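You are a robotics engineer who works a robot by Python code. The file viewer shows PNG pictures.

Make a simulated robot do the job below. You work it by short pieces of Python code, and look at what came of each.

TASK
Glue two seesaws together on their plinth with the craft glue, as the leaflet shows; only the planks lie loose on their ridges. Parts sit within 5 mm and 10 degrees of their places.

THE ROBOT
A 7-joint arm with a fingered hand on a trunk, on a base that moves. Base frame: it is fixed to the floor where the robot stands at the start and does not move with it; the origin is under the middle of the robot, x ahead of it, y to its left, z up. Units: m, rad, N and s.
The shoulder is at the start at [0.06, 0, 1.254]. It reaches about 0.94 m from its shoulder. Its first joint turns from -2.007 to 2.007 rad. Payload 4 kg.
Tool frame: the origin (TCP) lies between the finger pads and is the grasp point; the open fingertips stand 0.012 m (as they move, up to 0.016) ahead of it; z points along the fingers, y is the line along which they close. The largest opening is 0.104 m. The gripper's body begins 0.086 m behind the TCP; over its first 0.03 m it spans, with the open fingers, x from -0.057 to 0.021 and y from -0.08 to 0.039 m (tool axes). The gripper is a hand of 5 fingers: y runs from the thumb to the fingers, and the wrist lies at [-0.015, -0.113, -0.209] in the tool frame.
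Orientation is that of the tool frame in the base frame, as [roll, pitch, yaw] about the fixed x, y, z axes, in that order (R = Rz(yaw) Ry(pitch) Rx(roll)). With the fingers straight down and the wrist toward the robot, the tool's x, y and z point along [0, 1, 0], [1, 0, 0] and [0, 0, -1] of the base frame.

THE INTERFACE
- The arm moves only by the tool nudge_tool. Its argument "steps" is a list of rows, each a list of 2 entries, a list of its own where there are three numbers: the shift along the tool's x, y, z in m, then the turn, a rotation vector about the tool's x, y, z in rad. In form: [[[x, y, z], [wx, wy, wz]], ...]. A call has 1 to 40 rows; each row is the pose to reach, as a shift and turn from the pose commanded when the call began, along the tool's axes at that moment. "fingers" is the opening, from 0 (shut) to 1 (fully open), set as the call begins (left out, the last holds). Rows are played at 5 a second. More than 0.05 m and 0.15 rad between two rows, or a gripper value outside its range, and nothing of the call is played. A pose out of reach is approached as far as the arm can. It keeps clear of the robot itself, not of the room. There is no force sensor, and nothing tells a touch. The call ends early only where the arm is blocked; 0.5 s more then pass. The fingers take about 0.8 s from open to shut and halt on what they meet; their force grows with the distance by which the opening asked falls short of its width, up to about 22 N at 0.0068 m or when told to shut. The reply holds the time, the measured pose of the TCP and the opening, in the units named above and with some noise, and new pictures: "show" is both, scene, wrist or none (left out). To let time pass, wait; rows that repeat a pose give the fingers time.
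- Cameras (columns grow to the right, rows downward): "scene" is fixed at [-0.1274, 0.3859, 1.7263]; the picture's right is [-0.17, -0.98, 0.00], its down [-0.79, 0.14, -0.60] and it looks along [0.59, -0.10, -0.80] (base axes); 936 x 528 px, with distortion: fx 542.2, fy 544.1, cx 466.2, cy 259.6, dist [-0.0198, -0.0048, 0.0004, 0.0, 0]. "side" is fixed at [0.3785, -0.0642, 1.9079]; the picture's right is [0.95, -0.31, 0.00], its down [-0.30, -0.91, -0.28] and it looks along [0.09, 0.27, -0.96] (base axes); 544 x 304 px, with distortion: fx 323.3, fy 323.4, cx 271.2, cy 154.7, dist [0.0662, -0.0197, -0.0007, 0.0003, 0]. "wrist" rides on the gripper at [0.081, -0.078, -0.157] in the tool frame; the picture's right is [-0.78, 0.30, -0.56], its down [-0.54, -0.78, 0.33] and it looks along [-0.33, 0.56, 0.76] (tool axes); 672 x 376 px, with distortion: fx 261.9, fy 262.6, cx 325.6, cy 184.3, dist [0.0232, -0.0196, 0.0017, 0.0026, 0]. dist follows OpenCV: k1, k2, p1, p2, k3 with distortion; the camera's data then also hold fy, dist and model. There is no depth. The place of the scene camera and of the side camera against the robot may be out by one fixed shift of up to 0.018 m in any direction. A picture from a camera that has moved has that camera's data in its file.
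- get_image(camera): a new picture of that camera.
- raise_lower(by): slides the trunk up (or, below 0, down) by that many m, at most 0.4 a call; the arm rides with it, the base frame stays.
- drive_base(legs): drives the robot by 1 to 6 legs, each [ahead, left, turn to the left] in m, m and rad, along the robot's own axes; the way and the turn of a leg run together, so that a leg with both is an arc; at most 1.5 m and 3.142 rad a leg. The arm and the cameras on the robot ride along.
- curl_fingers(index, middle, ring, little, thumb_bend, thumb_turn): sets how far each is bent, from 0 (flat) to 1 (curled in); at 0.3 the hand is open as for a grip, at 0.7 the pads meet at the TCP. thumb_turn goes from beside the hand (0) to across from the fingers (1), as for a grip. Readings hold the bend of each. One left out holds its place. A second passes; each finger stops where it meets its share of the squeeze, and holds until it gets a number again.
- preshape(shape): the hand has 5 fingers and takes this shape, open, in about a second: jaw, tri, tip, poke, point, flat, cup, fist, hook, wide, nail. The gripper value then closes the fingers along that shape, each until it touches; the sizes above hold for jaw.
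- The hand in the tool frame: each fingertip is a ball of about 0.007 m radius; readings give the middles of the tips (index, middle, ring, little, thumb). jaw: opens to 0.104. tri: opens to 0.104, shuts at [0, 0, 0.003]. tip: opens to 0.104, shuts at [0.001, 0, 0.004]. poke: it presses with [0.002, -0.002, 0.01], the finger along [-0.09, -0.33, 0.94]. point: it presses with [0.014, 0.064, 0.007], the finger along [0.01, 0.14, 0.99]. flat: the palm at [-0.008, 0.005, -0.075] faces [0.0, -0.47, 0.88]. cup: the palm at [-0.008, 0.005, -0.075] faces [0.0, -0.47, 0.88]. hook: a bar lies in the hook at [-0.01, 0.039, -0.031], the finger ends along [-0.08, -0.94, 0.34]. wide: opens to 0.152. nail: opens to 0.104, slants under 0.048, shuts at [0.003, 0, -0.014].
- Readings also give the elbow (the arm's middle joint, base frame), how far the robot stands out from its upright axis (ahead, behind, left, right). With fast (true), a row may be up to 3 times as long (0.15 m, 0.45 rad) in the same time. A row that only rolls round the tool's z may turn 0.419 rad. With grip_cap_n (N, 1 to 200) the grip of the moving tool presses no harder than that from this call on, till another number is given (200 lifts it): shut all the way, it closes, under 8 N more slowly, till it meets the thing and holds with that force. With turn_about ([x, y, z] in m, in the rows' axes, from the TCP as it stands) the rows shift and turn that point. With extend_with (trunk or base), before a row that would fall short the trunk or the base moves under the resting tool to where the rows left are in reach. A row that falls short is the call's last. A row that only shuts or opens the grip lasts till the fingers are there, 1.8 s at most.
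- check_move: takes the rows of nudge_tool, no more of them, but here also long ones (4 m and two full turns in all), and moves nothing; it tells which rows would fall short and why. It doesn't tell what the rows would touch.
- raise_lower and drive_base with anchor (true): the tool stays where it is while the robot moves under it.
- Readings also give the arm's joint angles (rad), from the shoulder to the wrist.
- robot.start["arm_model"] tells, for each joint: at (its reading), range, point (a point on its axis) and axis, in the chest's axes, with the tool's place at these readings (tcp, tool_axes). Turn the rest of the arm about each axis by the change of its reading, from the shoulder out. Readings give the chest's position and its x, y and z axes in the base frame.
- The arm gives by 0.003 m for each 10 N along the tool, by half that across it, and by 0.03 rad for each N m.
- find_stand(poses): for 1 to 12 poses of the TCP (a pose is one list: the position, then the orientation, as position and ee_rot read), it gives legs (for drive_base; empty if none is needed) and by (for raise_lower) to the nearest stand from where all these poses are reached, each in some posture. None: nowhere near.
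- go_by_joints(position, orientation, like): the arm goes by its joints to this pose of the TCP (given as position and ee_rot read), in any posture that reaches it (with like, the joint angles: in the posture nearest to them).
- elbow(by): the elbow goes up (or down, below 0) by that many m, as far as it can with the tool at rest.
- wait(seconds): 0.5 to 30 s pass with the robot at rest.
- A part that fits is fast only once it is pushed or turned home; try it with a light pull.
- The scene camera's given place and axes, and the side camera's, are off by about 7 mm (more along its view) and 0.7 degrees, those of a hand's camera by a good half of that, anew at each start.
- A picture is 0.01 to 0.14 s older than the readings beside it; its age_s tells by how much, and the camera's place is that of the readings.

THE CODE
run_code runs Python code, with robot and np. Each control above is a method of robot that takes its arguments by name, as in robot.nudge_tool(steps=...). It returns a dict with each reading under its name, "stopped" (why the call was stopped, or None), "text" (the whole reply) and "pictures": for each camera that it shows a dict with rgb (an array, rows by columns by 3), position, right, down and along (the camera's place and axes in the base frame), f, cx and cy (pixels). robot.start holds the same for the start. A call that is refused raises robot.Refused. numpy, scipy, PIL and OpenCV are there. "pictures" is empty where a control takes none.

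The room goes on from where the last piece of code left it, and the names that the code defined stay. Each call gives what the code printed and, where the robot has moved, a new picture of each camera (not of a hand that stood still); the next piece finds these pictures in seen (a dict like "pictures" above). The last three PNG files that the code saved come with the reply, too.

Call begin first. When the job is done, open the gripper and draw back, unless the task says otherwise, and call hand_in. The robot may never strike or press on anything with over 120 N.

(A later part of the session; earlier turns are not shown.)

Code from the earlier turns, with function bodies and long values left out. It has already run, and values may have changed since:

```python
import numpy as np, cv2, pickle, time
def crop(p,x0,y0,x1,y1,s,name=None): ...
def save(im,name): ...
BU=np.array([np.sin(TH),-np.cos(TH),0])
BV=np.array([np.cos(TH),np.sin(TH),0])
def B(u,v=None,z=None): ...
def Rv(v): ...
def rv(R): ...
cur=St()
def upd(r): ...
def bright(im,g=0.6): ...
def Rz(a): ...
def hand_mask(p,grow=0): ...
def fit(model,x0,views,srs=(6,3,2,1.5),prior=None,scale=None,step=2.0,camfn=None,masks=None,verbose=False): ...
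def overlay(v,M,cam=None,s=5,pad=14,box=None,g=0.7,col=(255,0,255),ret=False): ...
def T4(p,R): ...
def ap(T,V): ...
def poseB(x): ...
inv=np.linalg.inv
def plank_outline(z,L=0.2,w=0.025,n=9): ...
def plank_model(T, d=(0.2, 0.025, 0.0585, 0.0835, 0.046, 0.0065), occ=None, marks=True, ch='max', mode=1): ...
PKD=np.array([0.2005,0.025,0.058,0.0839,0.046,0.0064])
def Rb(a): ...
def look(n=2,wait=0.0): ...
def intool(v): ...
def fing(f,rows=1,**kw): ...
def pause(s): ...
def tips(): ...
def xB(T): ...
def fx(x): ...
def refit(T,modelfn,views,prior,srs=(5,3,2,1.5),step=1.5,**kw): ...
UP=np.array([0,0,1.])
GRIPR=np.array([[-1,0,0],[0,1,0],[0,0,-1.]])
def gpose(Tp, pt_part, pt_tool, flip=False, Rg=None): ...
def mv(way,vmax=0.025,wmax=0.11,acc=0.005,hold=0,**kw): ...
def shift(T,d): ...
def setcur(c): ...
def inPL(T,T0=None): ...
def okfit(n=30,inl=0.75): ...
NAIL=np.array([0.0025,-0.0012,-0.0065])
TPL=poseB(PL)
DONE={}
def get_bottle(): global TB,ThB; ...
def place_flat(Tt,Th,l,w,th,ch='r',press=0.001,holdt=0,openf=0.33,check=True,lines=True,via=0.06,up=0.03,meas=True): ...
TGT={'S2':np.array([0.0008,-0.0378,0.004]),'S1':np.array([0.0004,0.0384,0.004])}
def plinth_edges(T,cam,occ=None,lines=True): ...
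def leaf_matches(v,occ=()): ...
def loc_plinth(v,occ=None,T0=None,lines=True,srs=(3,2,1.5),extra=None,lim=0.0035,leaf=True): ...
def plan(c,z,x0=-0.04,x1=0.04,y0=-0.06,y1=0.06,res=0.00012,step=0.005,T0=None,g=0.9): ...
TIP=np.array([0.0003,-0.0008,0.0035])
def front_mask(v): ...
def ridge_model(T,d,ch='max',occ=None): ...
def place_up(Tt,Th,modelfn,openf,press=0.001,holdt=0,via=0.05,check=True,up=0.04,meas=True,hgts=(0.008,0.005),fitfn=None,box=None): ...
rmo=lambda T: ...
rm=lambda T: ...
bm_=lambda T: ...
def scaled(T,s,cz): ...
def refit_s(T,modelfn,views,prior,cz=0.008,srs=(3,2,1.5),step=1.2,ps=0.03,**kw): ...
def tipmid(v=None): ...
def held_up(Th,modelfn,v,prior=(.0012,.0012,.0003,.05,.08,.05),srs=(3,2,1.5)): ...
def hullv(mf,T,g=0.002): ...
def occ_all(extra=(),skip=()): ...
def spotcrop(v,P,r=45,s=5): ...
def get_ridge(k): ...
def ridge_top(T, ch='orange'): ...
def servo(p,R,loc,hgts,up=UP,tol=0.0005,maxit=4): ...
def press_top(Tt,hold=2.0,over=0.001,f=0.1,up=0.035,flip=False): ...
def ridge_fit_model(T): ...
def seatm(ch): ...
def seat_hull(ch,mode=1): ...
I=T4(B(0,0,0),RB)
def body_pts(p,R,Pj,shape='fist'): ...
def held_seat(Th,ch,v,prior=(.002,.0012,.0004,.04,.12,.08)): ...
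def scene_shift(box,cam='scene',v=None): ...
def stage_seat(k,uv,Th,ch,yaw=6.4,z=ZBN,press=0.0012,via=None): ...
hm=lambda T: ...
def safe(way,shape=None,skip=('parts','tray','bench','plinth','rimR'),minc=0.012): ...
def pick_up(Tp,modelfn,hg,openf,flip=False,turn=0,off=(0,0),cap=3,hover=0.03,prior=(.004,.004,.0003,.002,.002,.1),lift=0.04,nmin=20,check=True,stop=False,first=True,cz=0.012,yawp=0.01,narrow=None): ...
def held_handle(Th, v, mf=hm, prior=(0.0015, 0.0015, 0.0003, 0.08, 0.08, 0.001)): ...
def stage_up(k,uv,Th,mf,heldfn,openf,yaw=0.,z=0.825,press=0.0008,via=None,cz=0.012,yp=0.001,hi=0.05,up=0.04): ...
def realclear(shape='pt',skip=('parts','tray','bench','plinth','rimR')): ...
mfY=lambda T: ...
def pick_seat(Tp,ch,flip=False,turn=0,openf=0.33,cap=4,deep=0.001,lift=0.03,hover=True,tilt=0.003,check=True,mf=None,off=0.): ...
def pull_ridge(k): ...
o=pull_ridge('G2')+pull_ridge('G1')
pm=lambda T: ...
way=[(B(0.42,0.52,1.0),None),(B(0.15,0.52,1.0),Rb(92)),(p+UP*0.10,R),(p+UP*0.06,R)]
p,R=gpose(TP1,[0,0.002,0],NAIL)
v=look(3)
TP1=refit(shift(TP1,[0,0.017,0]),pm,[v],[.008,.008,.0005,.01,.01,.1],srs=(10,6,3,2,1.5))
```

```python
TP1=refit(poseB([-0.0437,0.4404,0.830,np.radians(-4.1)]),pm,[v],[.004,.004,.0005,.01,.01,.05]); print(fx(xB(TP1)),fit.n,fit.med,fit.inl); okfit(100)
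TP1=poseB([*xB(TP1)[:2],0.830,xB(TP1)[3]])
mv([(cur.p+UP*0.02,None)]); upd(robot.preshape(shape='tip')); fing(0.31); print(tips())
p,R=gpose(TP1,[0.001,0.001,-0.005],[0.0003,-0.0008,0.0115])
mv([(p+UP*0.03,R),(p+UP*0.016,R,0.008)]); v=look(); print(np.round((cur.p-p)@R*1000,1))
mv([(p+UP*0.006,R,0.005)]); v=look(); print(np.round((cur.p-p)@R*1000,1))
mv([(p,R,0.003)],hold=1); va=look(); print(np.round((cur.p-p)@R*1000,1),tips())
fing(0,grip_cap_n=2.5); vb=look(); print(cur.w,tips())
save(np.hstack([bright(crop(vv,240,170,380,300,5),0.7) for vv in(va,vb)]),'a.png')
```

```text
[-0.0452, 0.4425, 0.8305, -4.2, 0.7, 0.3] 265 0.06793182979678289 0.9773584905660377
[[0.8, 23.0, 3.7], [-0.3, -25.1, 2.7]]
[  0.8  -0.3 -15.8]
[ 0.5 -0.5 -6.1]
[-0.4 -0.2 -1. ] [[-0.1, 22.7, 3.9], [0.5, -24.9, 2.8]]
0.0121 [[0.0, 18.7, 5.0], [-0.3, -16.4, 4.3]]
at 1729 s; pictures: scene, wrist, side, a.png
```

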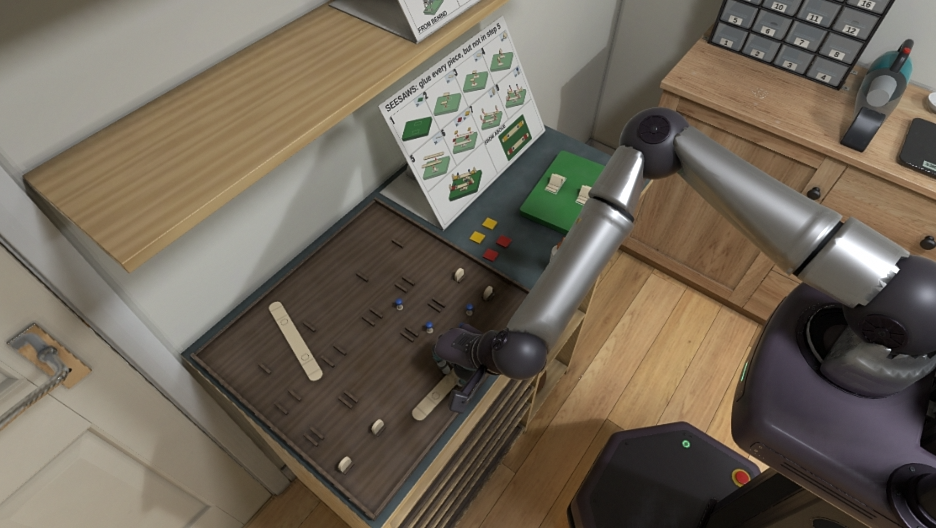

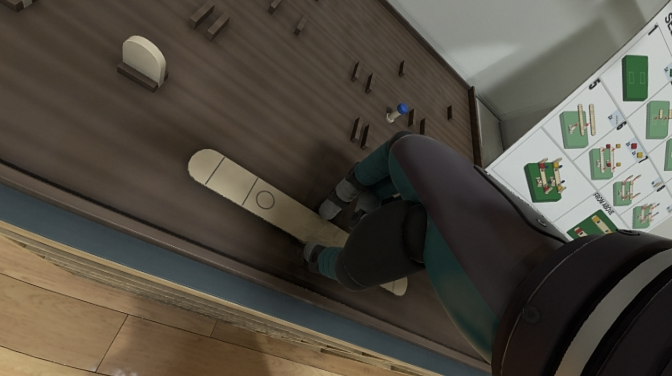

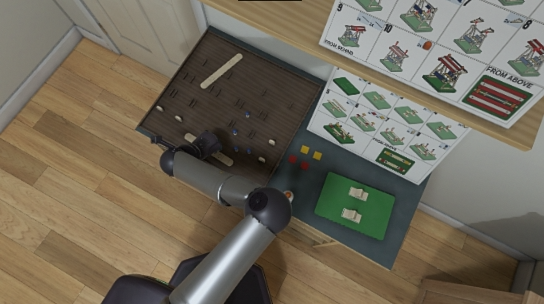

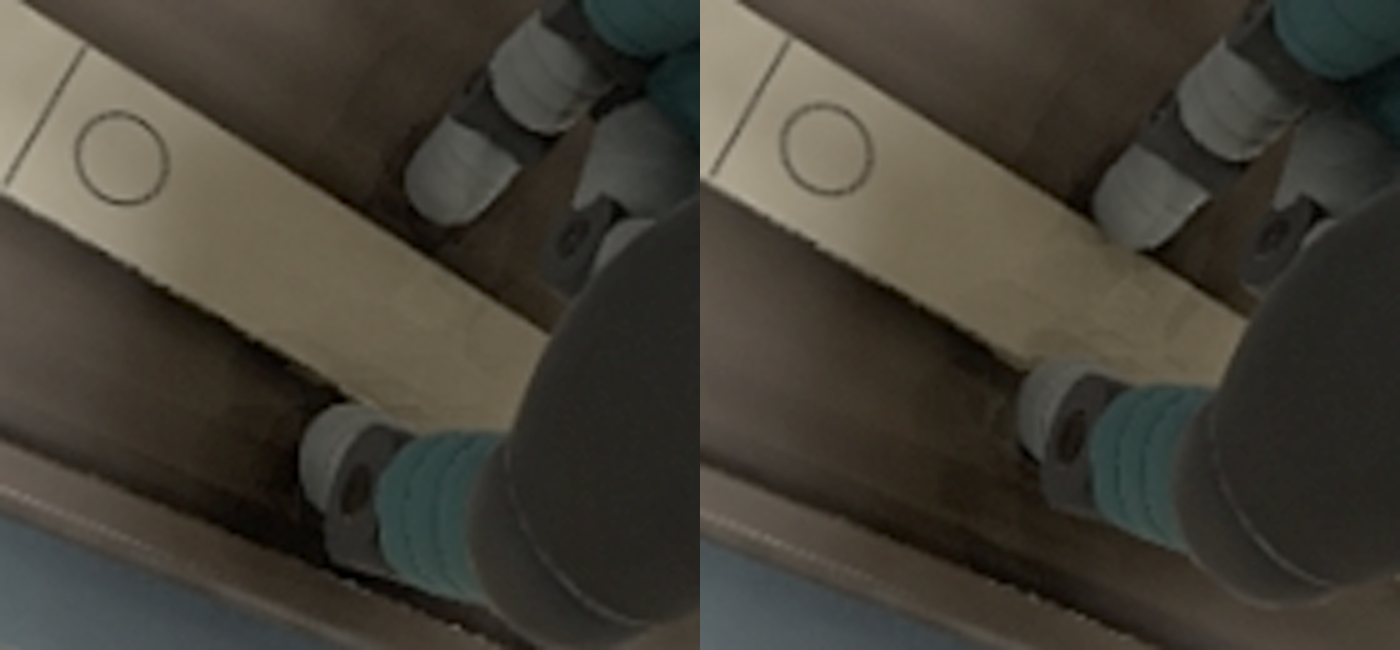

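```python
mv([(cur.p+TP1[:3,1]*0.016+UP*0.0005,None,0.004)]); print(cur.w,tips()); fing(0.33); mv([(cur.p+UP*0.045,None,0.01)])
upd(robot.preshape(shape='nail')); fing(0.34); v=look(3)
TP1=refit(shift(TP1,[0,0.017,0]),pm,[v],[.008,.008,.0005,.01,.01,.1],srs=(8,5,3,2,1.5)); print(fx(xB(TP1)),fit.n,fit.med,fit.inl); save(overlay(v,pm(TP1),s=3),'b.png')
```

```text
0.011 [[1.0, 9.9, 2.9], [0.0, -14.2, 3.3]]
[-0.0439, 0.4583, 0.8301, 2.1, 1.0, -0.3] 250 0.097119328245866 0.984
at 1736 s; pictures: scene, wrist, side, b.png
```

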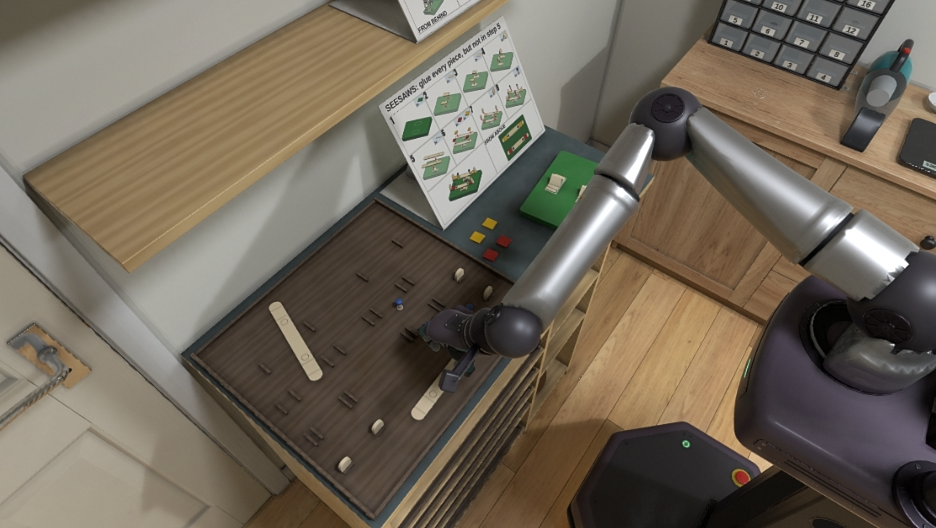

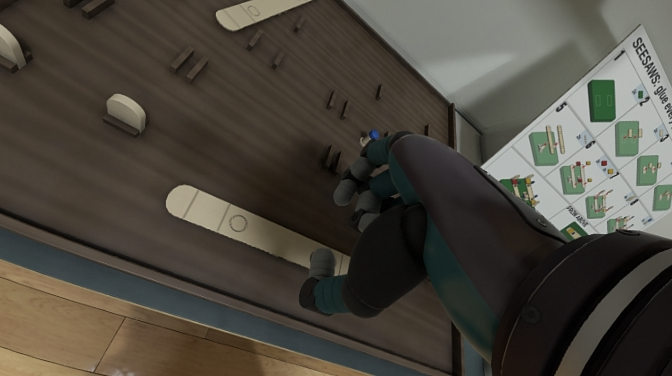

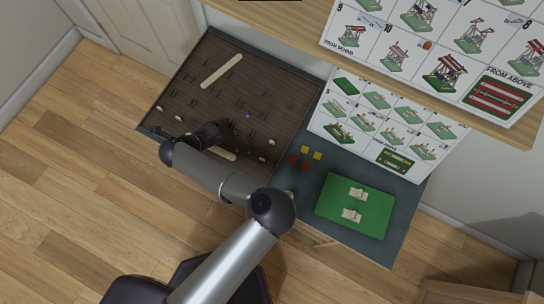

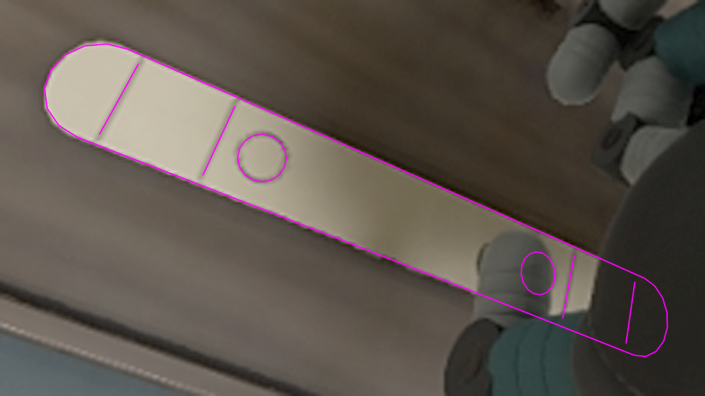

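```python
def held_plank(Th,v,prior=(.002,.0012,.0004,.05,.15,.08),srs=(6,4,3,2,1.5),ch='max',mode=1):
    mf=lambda T:plank_model(T,PKD,ch=ch,mode=mode)
    Th=refit(Th,mf,[intool(v)],list(prior),srs=srs,masks=[hand_mask(v)])
    print('held',np.round(Th[:3,3]*1000,1),np.round(np.degrees(rv((GRIPR.T@Th[:3,:3]))),1),fit.n,round(fit.med,2),round(fit.inl,2),'mid',np.round(tipmid(v)*1000,1)); return Th
def flatB(T,z): x=xB(T); return poseB([x[0],x[1],z,x[3]])
def pick_plank(Tp,flip=False,deep=0.0008,cap=5,off=0.0005):
    pose=lambda T:gpose(T,[off*(-1 if flip else 1),0,-0.002],NAIL,flip); Tp=flatB(Tp,0.830); p,R=pose(Tp)
    way=[(p+UP*0.025,R,0.012)]; safe(way,'pn',minc=0.006); mv(way,fingers=0.33); v=look()
    pr=[.002,.002,.0002,.002,.002,.02]
    Tp=flatB(refit(Tp,pm,[v],pr,srs=(3,2,1.5)),0.830); okfit(80); p,R=pose(Tp); print('hover',fx(xB(Tp)),fit.n)
    mv([(p+UP*0.007,R,0.006)]); v=look(); Tp=flatB(refit(Tp,pm,[v],pr,srs=(3,2,1.5)),0.830); okfit(80); p,R=pose(Tp); print('low',np.round((cur.p-p)@R*1000,1))
    mv([(p-UP*deep,R,0.004)],hold=1); v=look()
    Tq=refit(Tp,pm,[v],[.002,.002,.001,.002,.002,.02],srs=(3,2,1.5)); Th=inv(v['T'])@Tq
    if flip: Th=Th@T4([0,0,0],Rz(180))
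    print('down',np.round((cur.p-p)@R*1000,1),'plank in tool',np.round(Th[:3,3]*1000,1),tips()); pick_plank.va=v
    return Th
Th0=pick_plank(TP1)
```

```text
clear {} err 0.0 jm [1.73 1.18 1.5  0.96 0.53 0.89 1.16] q [ 0.22  1.52  1.03  1.68 -2.33  1.05  1.81]
hover [-0.0433, 0.4582, 0.83, 2.4, 0.0, 0.0] 245
low [-0.3  0.4 -7.1]
down [-0.2 -0.4  0.5] plank in tool [  3.3  -1.7 -10.2] [[2.0, 24.3, -14.4], [1.1, -24.7, -15.1]]
at 1740 s; pictures: scene, wrist, side
```

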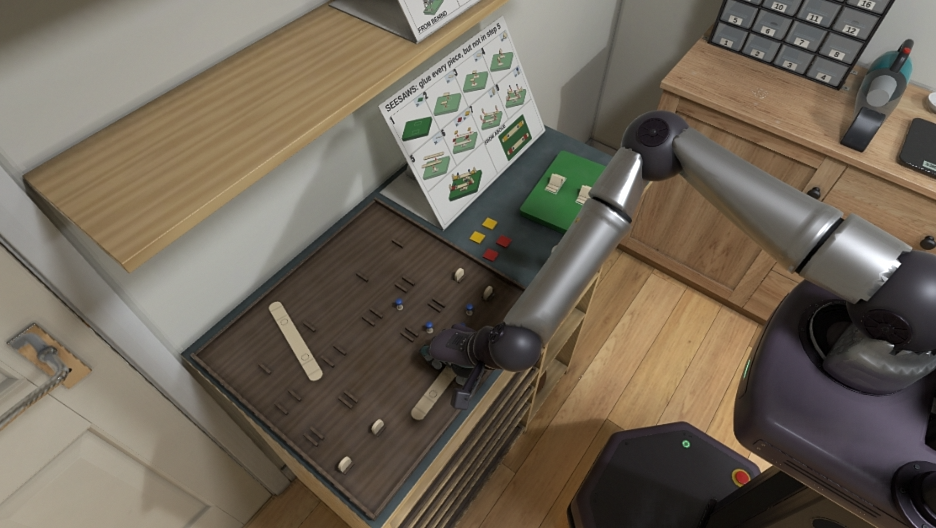

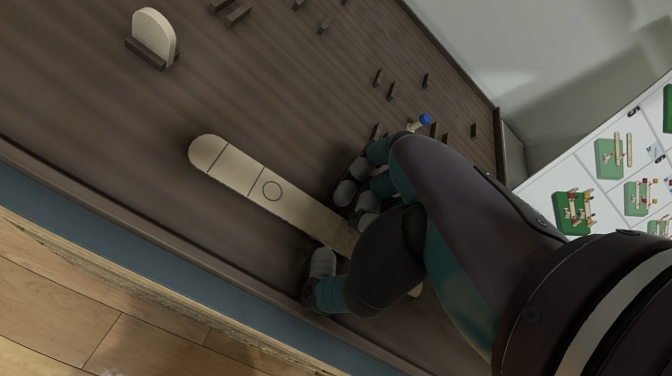

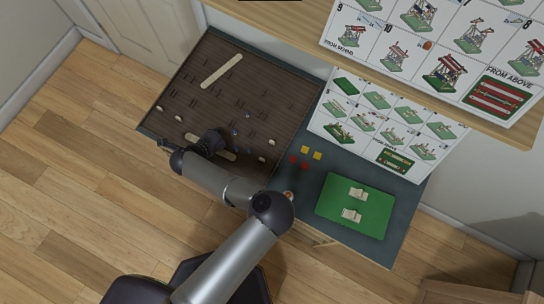

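```python
Th0[2,3]=-0.0094
fing(0,grip_cap_n=5); vb=look(); print(cur.w,tips()); Th=held_plank(Th0,vb)
mv([(cur.p+UP*0.012,None,0.004)]); 
for k in range(3):
    v=look(); Th=held_plank(Th,v); print(cur.t,cur.w,tips())
    if k<2: pause(2)
save(overlay(v,pm(Th),cam=intool(v),s=4),'a.png')
```

```text
0.0196 [[2.0, 17.3, -13.1], [3.6, -19.0, -15.0]]
held [ 3.7 -1.7 -9.9] [ 0.8 -0.2 -0.8] 251 0.09 0.98 mid [  2.8  -0.8 -14. ]
held [ 4.  -2.9 -9.8] [ 2.8 -8.4 -1.5] 252 0.11 0.98 mid [  2.6  -1.2 -13. ]
1742.7 0.0187 [[3.0, 16.2, -12.4], [2.3, -18.5, -13.7]]
held [ 4.  -2.9 -9.8] [ 2.8 -8.5 -1.5] 252 0.1 0.97 mid [  2.6  -1.2 -13. ]
1744.7 0.0187 [[3.0, 16.2, -12.4], [2.3, -18.5, -13.7]]
held [ 3.7 -1.8 -9.9] [ 0.  -8.5 -0.2] 237 0.08 0.97 mid [  2.5  -1.  -13.4]
1746.7 0.019 [[3.0, 16.2, -12.4], [2.0, -18.1, -14.3]]
at 1747 s; pictures: scene, wrist, side, a.png
```

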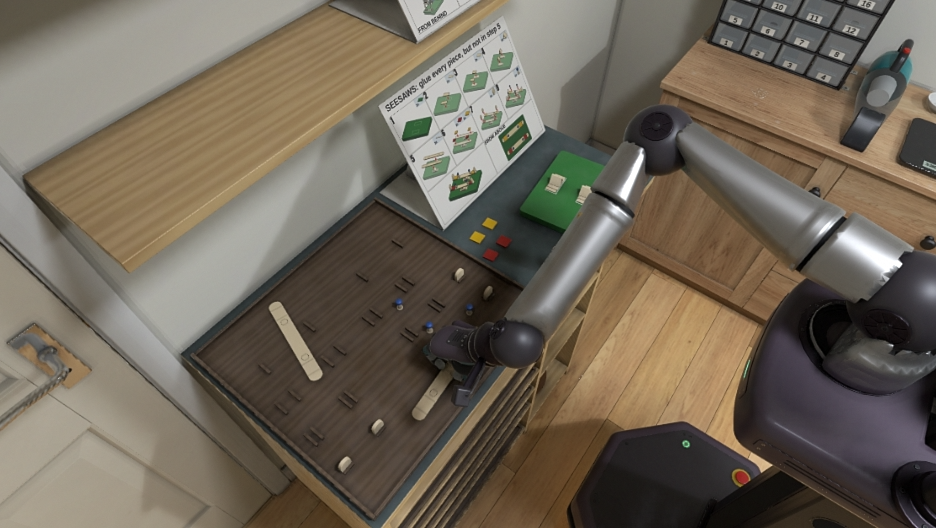

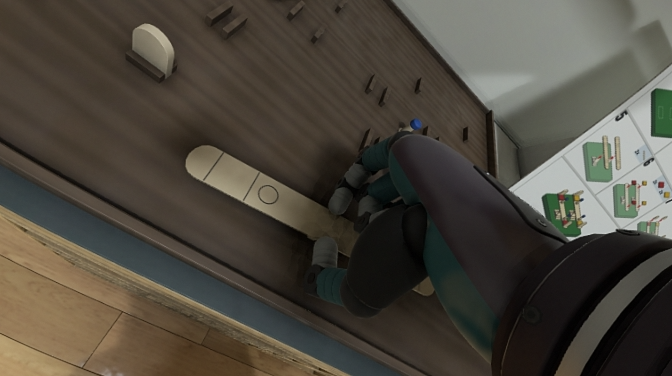

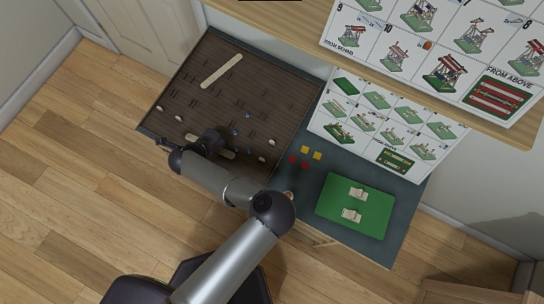

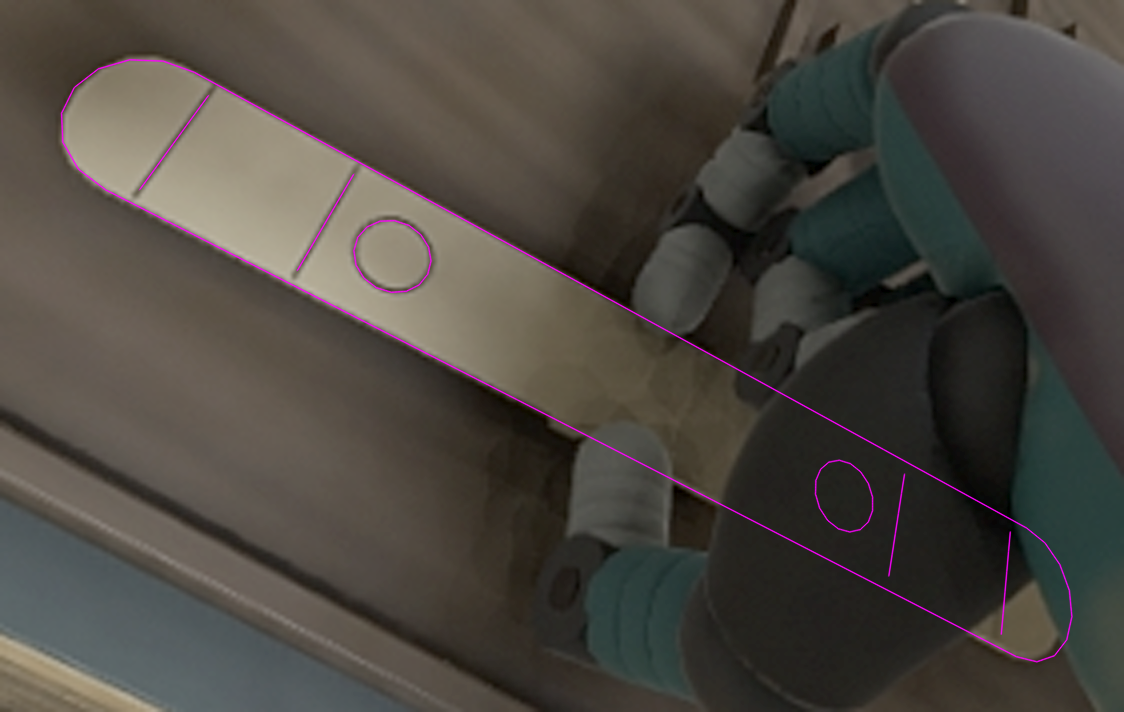

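```python
mv([(cur.p-UP*0.009,None,0.003)]); v=look(); Th=held_plank(Th@T4([0,0,0],Rv([0,0.08,0])),v)
print({k:v_ for k,v_ in cur.r.items() if k not in('pictures','text','chest axes','chest position','joint angles')})
def curl(**kw):
    p,R=cur.p,cur.R; r=upd(robot.curl_fingers(**kw)); cur.p,cur.R=p,R; return r
r=curl(ring=0.92); print(r['text'][-700:])
v=look(); Th=held_plank(Th,v); print(np.round(np.array(cur.r['fingertips'])*1000,1))
```

```text
held [ 3.4 -1.6 -9.9] [-0.4 -3.2  0.4] 242 0.08 0.98 mid [  2.5  -1.  -13.4]
{'stopped': None, 'clock': 1748.0, 'position': [0.3066, 0.3432, 0.8223], 'ee_rot': [3.14, -0.004, 2.364], 'gripper_width': 0.0192, 'shape': 'nail', 'bend': [0.72, 1.0, 1.0, 1.0, 0.5, 1.0], 'fingertips': [[0.003, 0.0162, -0.0124], [-0.0088, -0.0022, -0.0569], [-0.0255, -0.0052, -0.0636], [-0.0367, -0.0059, -0.0702], [0.002, -0.0181, -0.0143]], 'elbow': [0.4151, 0.0169, 1.2232], "joints allow a turn about the tool's z of": [2.094, -6.283], 'trunk travel left (down, up)': [-0.803, 0.187], 'robot x, y, heading': [0.0702, -0.2114, 0.765], 'stands out': [0.61, 0.276, 0.276, 0.276]}
clock: 1748.8
position: [0.3063, 0.3432, 0.8223]
ee_rot: [3.14, -0.004, 2.364]
gripper_width: 0.0198
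shape: fingers
bend: [0.72, 1.0, 0.99, 1.0, 0.5, 1.0]
fingertips: [[0.003, 0.0162, -0.0124], [-0.0088, -0.0022, -0.0569], [-0.0249, -0.0057, -0.0603], [-0.0367, -0.0059, -0.0702], [0.002, -0.0181, -0.0143]]
joint angles: [0.218, 1.569, 0.998, 1.658, -2.389, 1.042, 1.843]
elbow: [0.4142, 0.016, 1.2234]
trunk travel left (down, up): [-0.803, 0.187]
robot x, y, heading: [0.0702, -0.2114, 0.765]
stands out: [0.61, 0.276, 0.276, 0.276]
chest position: [0.0742, -0.2059, 1.2204]
chest axes: [[0.7218, 0.6921, -0.0019], [-0.6921, 0.7218, -0.0009], [0.0007, 0.0019, 1.0]]
held [ 3.2 -1.7 -9.9] [ 0.2 -2.9  0.6] 243 0.08 0.97 mid [  2.5  -1.  -13.4]
[[  3.   16.2 -12.4]
 [ -8.8  -2.2 -56.9]
 [-24.9  -5.7 -60.3]
 [-36.7  -5.9 -70.2]
 [  2.  -18.1 -14.3]]
at 1749 s; pictures: scene, wrist, side
```

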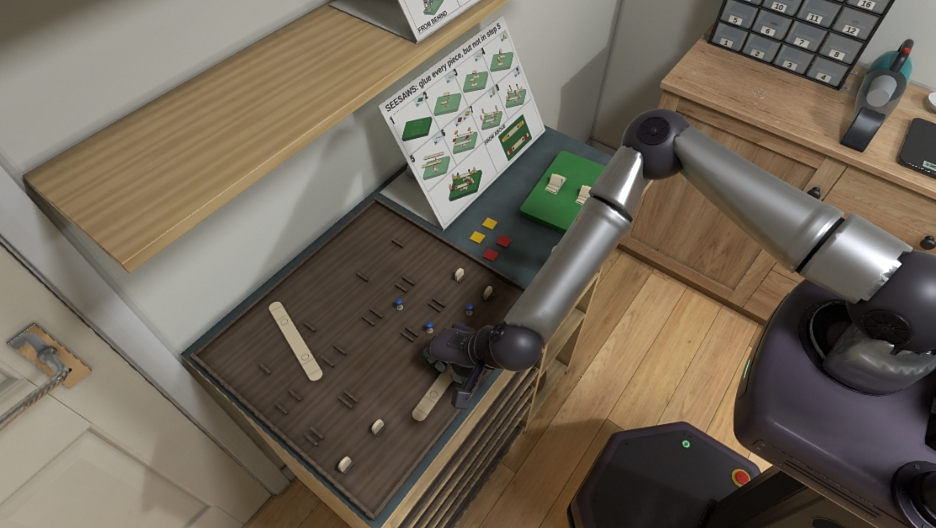

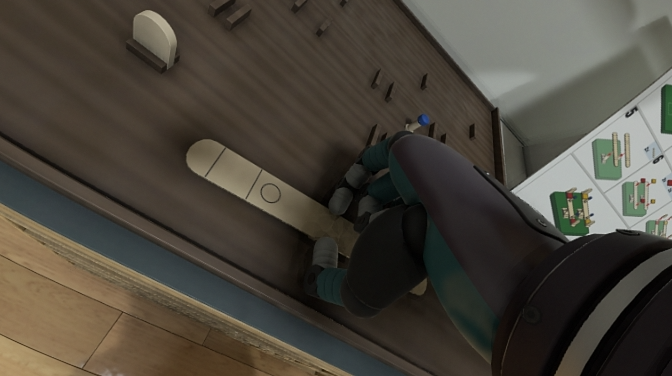

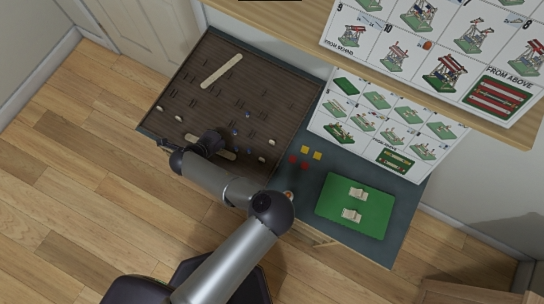

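```python
_hm0=hand_mask
def hand_mask(p,grow=0):
    rd=p['rd']
    if rd is not None and rd['shape']=='fingers':
        F=np.array(rd['fingertips']); F[1:4,2]=-1; p=dict(p,rd=dict(rd,shape='nail',fingertips=F.tolist()))
    return _hm0(p,grow)
for c_ in(0.88,0.85,0.82):
    curl(ring=c_); pause(0.5); v=look(); print(c_,cur.r['bend'],np.round(np.array(cur.r['fingertips'])[[0,2,4]]*1000,1).tolist()); Th=held_plank(Th,v)
    if cur.r['fingertips'][2][2]>-0.022: break
save(overlay(v,pm(Th),cam=intool(v),s=4),'a.png')
```

```text
0.88 [0.72, 1.0, 0.97, 1.0, 0.5, 1.0] [[2.9, 16.6, -13.3], [-24.9, -6.5, -57.8], [2.0, -18.1, -14.3]]
held [ 3.  -1.3 -9.8] [-0.6 -2.8  0.7] 241 0.08 0.95 mid [  2.4  -0.8 -13.8]
0.85 [0.72, 1.0, 0.95, 1.0, 0.5, 1.0] [[2.3, 18.0, -12.3], [-24.5, -6.9, -55.7], [2.0, -18.1, -14.3]]
held [ 3.  -1.2 -9.7] [-1.2 -2.7  0.8] 242 0.08 0.98 mid [  2.2  -0.1 -13.3]
0.82 [0.72, 1.0, 0.93, 1.0, 0.5, 1.0] [[2.3, 18.0, -12.3], [-24.3, -7.8, -52.3], [2.0, -18.1, -14.3]]
held [ 2.9 -1.2 -9.7] [-1.1 -2.7  0.9] 242 0.08 0.98 mid [  2.2  -0.1 -13.3]
at 1753 s; pictures: scene, wrist, side, a.png
```

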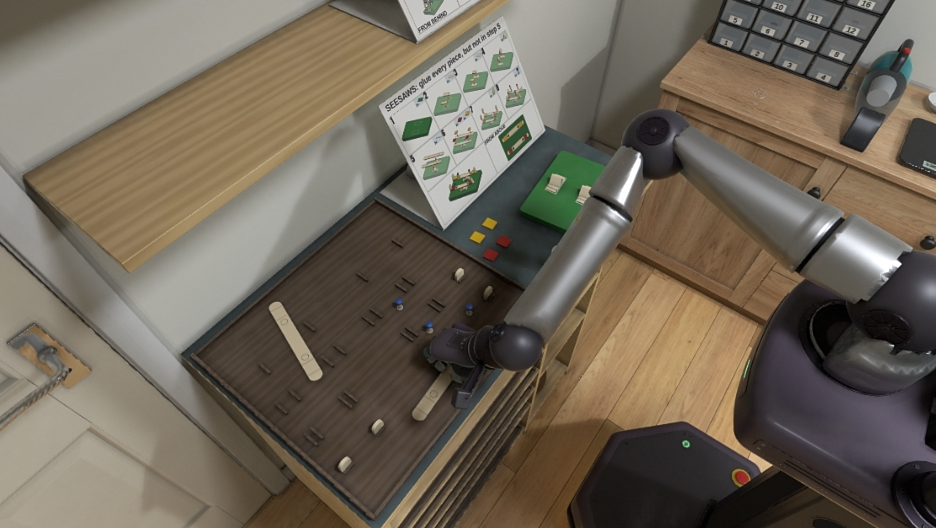

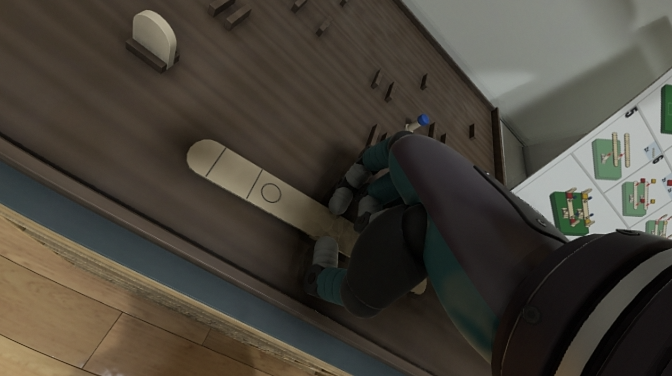

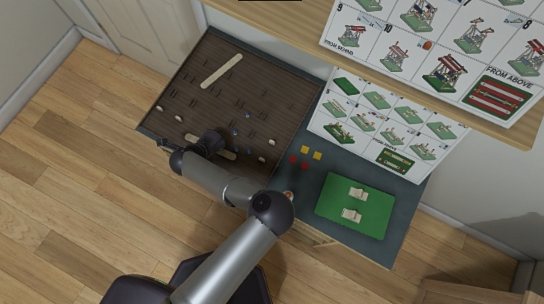

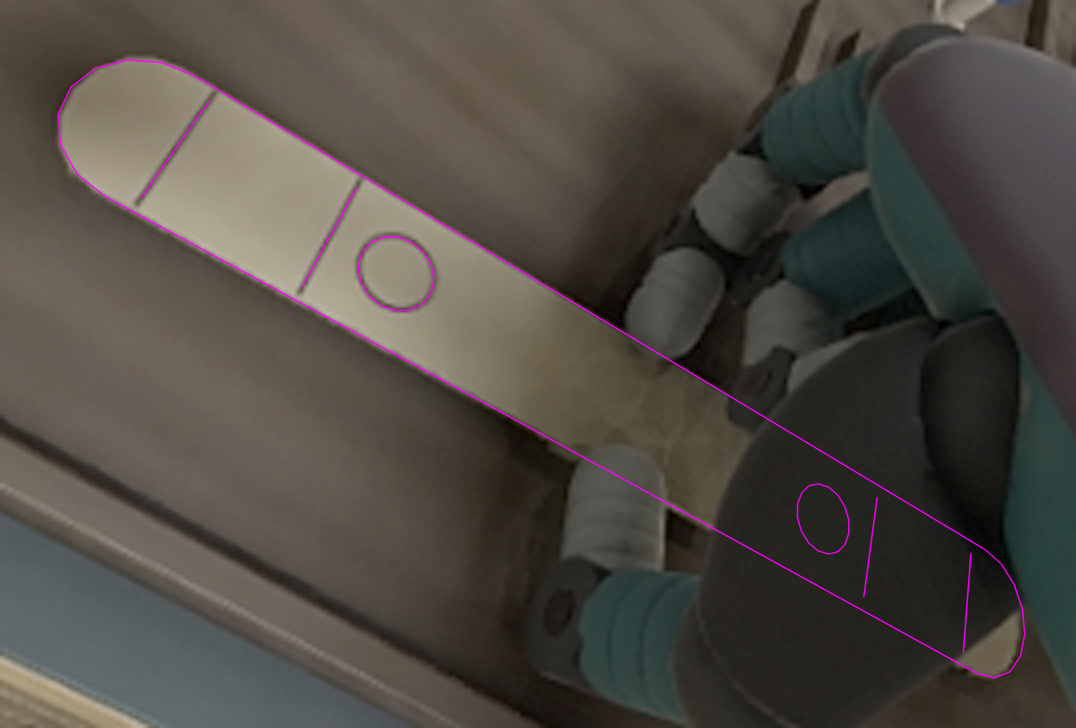

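```python
for c_ in(0.77,0.72,0.67,0.63,0.6):
    curl(ring=c_); v=look(); print(c_,cur.r['bend'],np.round(np.array(cur.r['fingertips'])[[0,2,4]]*1000,1).tolist()); Th=held_plank(Th,v)
    if cur.r['fingertips'][2][2]>-0.028: break
save(overlay(v,pm(Th),cam=intool(v),s=4),'a.png')
```

```text
0.77 [0.72, 1.0, 0.9, 1.0, 0.5, 1.0] [[2.3, 18.0, -12.3], [-25.1, -7.1, -47.5], [2.0, -18.1, -14.3]]
held [ 2.9 -1.2 -9.6] [-1.1 -2.7  0.9] 242 0.08 0.98 mid [  2.2  -0.1 -13.3]
0.72 [0.72, 1.0, 0.88, 1.0, 0.5, 1.0] [[2.3, 18.0, -12.3], [-24.5, -5.8, -42.8], [2.0, -18.1, -14.3]]
held [ 2.9 -1.1 -9.6] [-1.1 -2.7  0.9] 242 0.08 0.98 mid [  2.2  -0.1 -13.3]
0.67 [0.72, 1.0, 0.86, 1.0, 0.5, 1.0] [[2.3, 18.0, -12.3], [-26.1, -3.8, -38.6], [2.0, -18.1, -14.3]]
held [ 2.9 -1.2 -9.6] [-1.1 -2.7  0.9] 242 0.08 0.98 mid [  2.2  -0.1 -13.3]
0.63 [0.72, 1.0, 0.83, 1.0, 0.5, 1.0] [[2.3, 18.0, -12.3], [-26.5, -3.2, -33.6], [2.0, -18.1, -14.3]]
held [ 2.9 -1.1 -9.6] [-1.1 -2.7  0.9] 242 0.08 0.98 mid [  2.2  -0.1 -13.3]
0.6 [0.72, 1.0, 0.81, 1.0, 0.5, 1.0] [[2.3, 18.0, -12.3], [-26.6, 0.4, -30.0], [2.0, -18.1, -14.3]]
held [ 2.9 -1.1 -9.6] [-1.1 -2.7  0.9] 241 0.08 0.98 mid [  2.2  -0.1 -13.3]
at 1758 s; pictures: scene, wrist, side, a.png
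```

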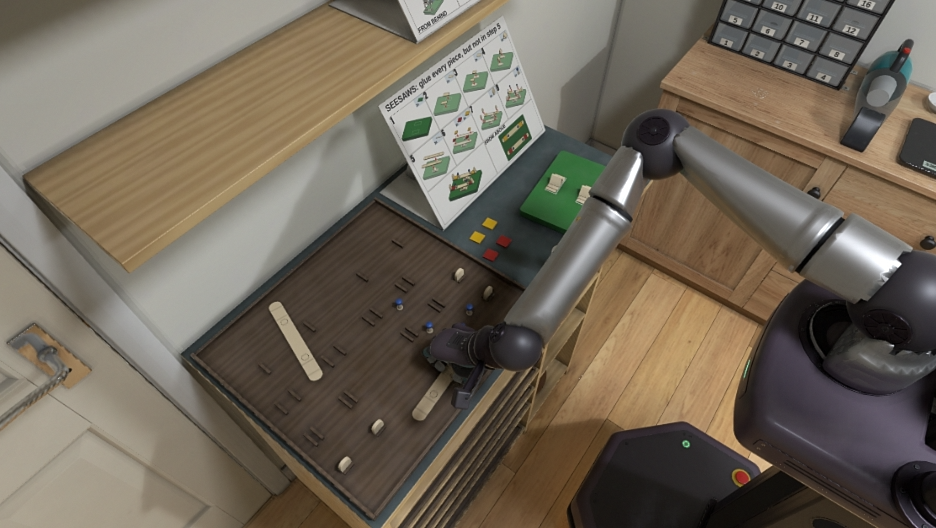

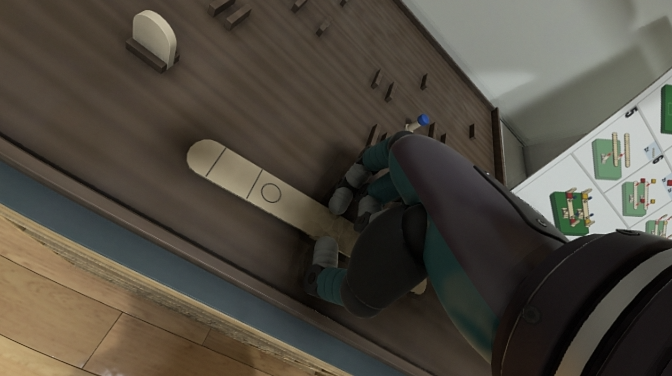

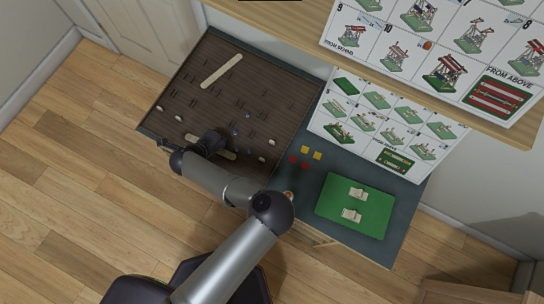

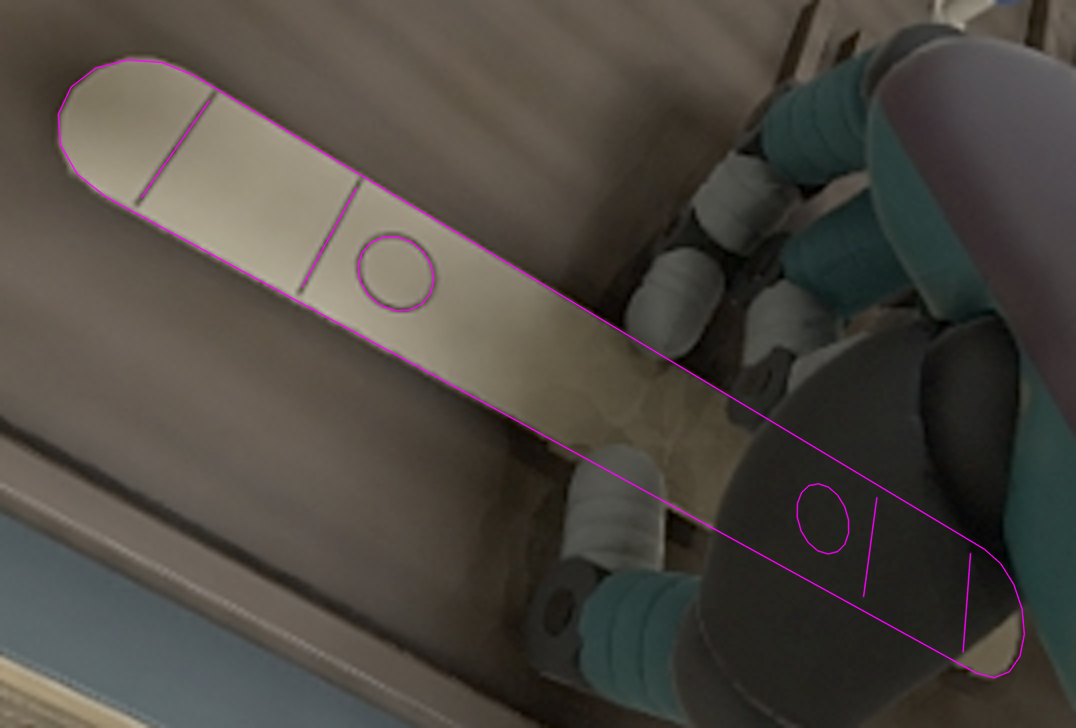

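```python
for c_ in(0.56,0.53,0.50,0.48,0.46):
    curl(ring=c_); v=look(); print(c_,cur.r['bend'],np.round(np.array(cur.r['fingertips'])[[0,2,4]]*1000,1).tolist()); Th=held_plank(Th,v)
    if cur.r['fingertips'][2][2]>-0.0165 or rv(GRIPR.T@Th[:3,:3])[1]>-0.025: break
save(overlay(v,pm(Th),cam=intool(v),s=4),'a.png')
```

```text
0.56 [0.72, 1.0, 0.78, 1.0, 0.5, 1.0] [[2.3, 18.0, -12.3], [-26.3, 4.7, -24.7], [2.0, -18.1, -14.3]]
held [ 2.9 -1.1 -9.6] [-1.1 -2.7  0.9] 242 0.08 0.98 mid [  2.2  -0.1 -13.3]
0.53 [0.72, 1.0, 0.75, 1.0, 0.5, 1.0] [[2.3, 18.0, -12.3], [-26.3, 9.0, -19.4], [2.0, -18.1, -14.3]]
held [ 2.9 -1.1 -9.6] [-1.1 -2.7  0.9] 240 0.08 0.98 mid [  2.2  -0.1 -13.3]
0.5 [0.72, 1.0, 0.72, 1.0, 0.5, 1.0] [[1.9, 17.9, -12.1], [-27.0, 15.0, -14.7], [1.7, -18.3, -16.1]]
held [ 2.2 -1.1 -9.4] [-0.3 -1.2  3.2] 237 0.06 0.97 mid [  1.8  -0.2 -14.1]
at 1761 s; pictures: scene, wrist, side, a.png
```

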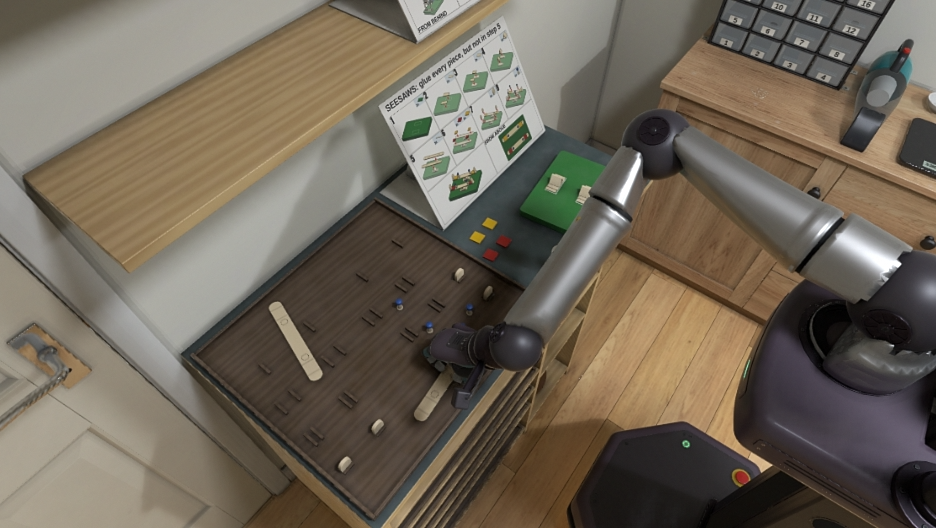

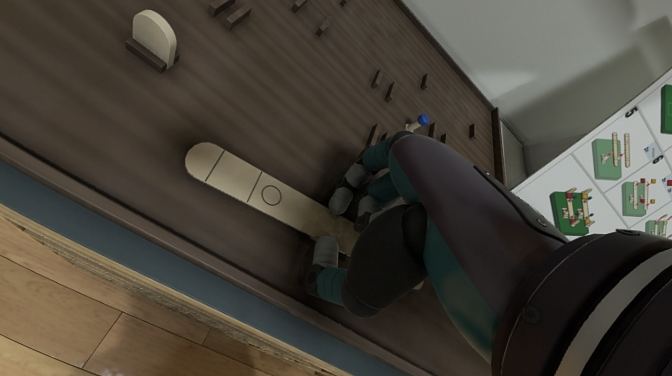

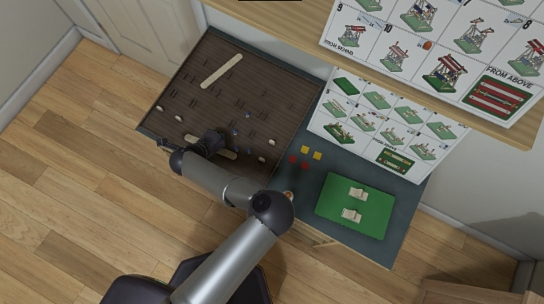

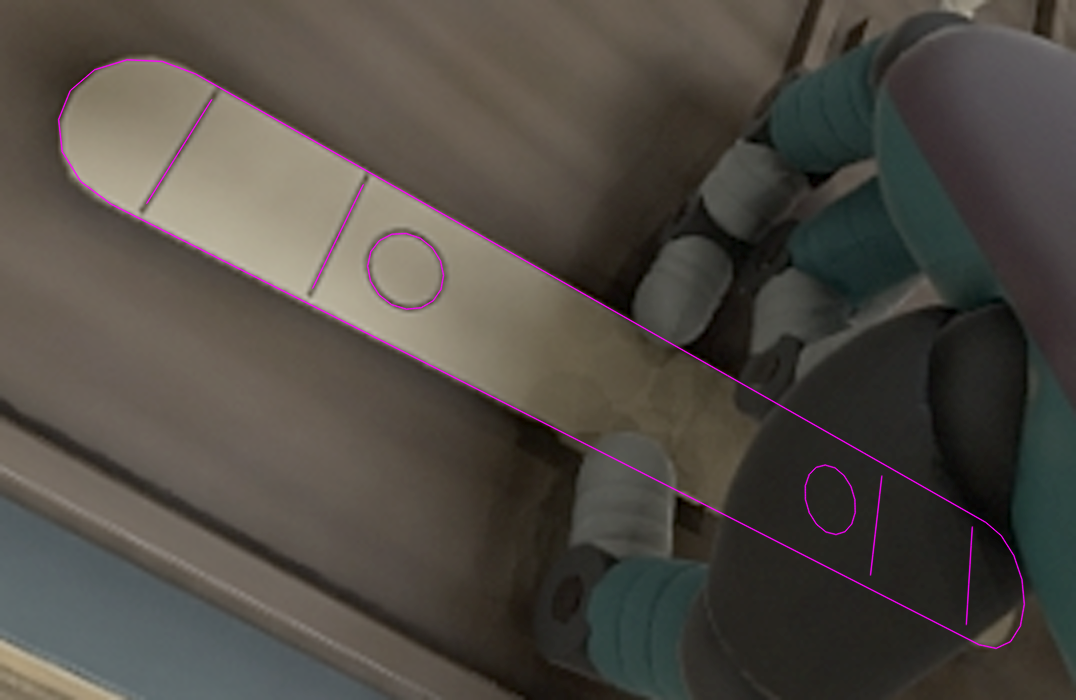

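```python
mv([(cur.p+UP*0.012,None,0.004)]); v=look(); Th=held_plank(Th,v); print(cur.t,np.round(np.array(cur.r['fingertips'])[[0,2,4]]*1000,1).tolist())
mv([(cur.p-BU*0.02,None,0.02)]); v=look(); Th=held_plank(Th,v); pause(2)
mv([(cur.p+BU*0.012-BV*0.005,None,0.02)]); v=look(); Th=held_plank(Th,v); print(cur.t,np.round(np.array(cur.r['fingertips'])[[0,2,4]]*1000,1).tolist())
save(overlay(v,pm(Th),cam=intool(v),s=4),'a.png')
```

```text
held [ 1.9 -1.  -9.1] [ 0.6 -1.   4. ] 233 0.07 0.95 mid [  1.8  -0.2 -14.1]
1761.7 [[1.9, 17.9, -12.1], [-27.0, 15.0, -14.7], [1.7, -18.3, -16.1]]
held [ 1.9 -0.9 -8.9] [ 0.6 -0.8  4.1] 232 0.07 0.94 mid [  1.8  -0.2 -14.1]
held [ 1.9 -0.8 -8.7] [ 0.7 -0.7  4.1] 233 0.06 0.94 mid [  1.8  -0.2 -14.1]
1766.0 [[1.9, 17.9, -12.1], [-27.0, 15.0, -14.7], [1.7, -18.3, -16.1]]
at 1766 s; pictures: scene, wrist, side, a.png
```

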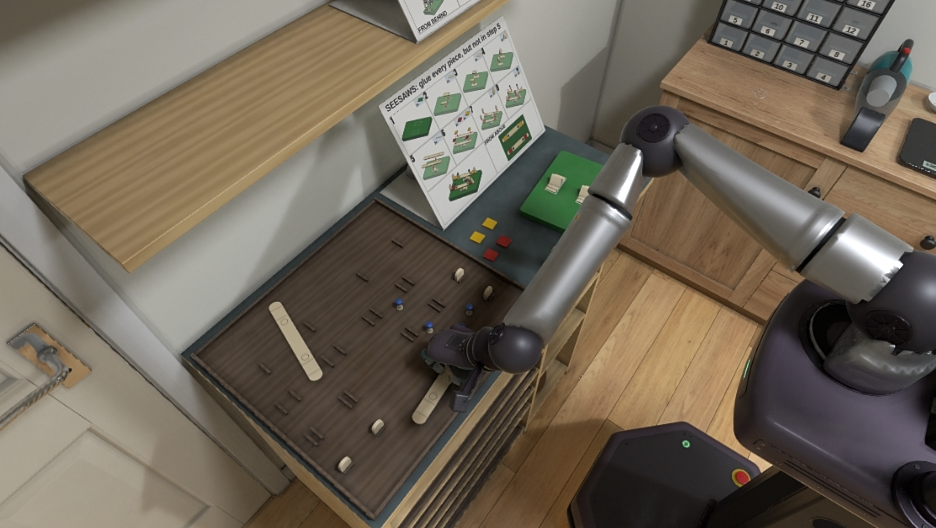

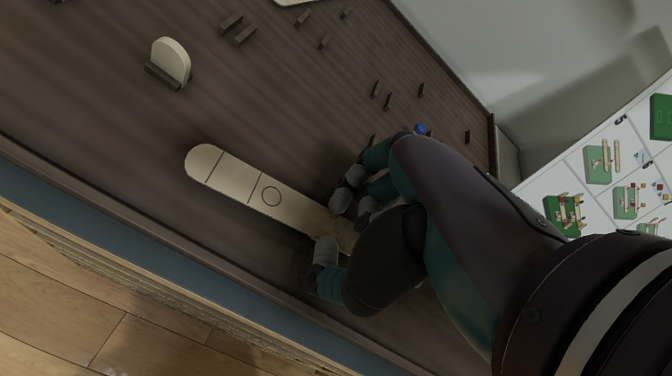

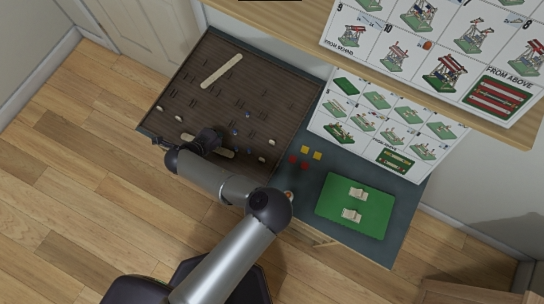

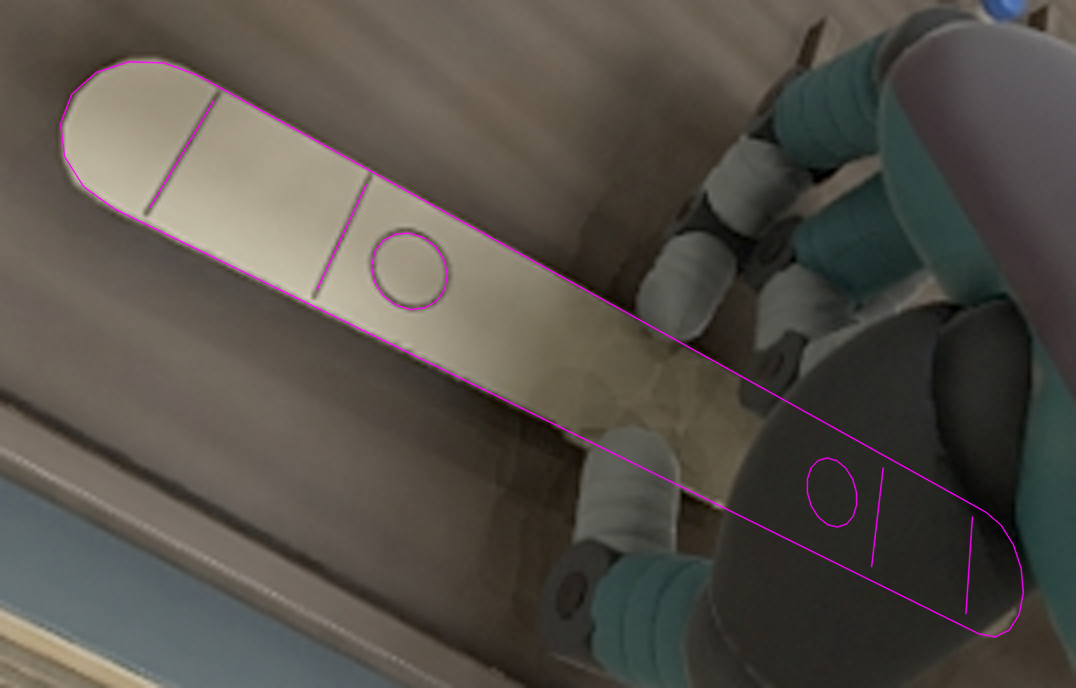

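```python
Th[2,3]=-0.0088
TGT['PF']=shift(TPL,[0.0017,0.0381,0.0260]); TGT['PN']=shift(TPL,[0.0022,-0.0370,0.0260])
def tool_for(Tt,Th): T=Tt@inv(Th); return T[:3,3],T[:3,:3]
p,R=tool_for(TGT['PF'],Th)
way=[(cur.p+UP*0.06,None,0.012),(B(0.10,0.55,0.90),R),(p+UP*0.04,R),(p+UP*0.022,R,0.008)]; safe(way,'pn'); mv(way,vmax=0.02,acc=0.003); v=look(3)
def plank_hull(T,g=0.002): return ap(T,np.vstack([plank_outline(g,0.2+2*g,0.025+2*g),plank_outline(-0.003,0.2+2*g,0.025+2*g)]))
Th=held_plank(Th,v,prior=(.002,.0012,.0003,.05,.1,.08),ch='r'); okfit(100)
def locp(v,Th): c=loc_plinth(v,occ=occ_all([plank_hull(v['T']@Th)])); okfit(40); setcur(c); return c
c=locp(v,Th); print(inPL(c['T']@Th),np.round(loc_plinth.d*1000,1),fit.n,loc_plinth.nl)
save(overlay(c,pm(c['T']@Th)+rmo(DONE['G2'])+rmo(DONE['G1']),s=4),'a.png')
```

```text
clear {'bottle': 0.052} err 0.0001 jm [0.82 1.18 1.48 0.91 0.53 0.91 1.17] q [ 1.13  1.5   1.06  1.24 -1.3   0.48 -0.  ]
held [ 1.8 -0.9 -8.6] [1.7 2.5 4.6] 235 0.07 0.92 mid [  1.8  -0.2 -14.2]
[1.3, 40.6, 50.9, 0.5, 1.0, 3.0] [-0.6  1.8  1.5] 116 33
at 1777 s; pictures: scene, wrist, side, a.png
```

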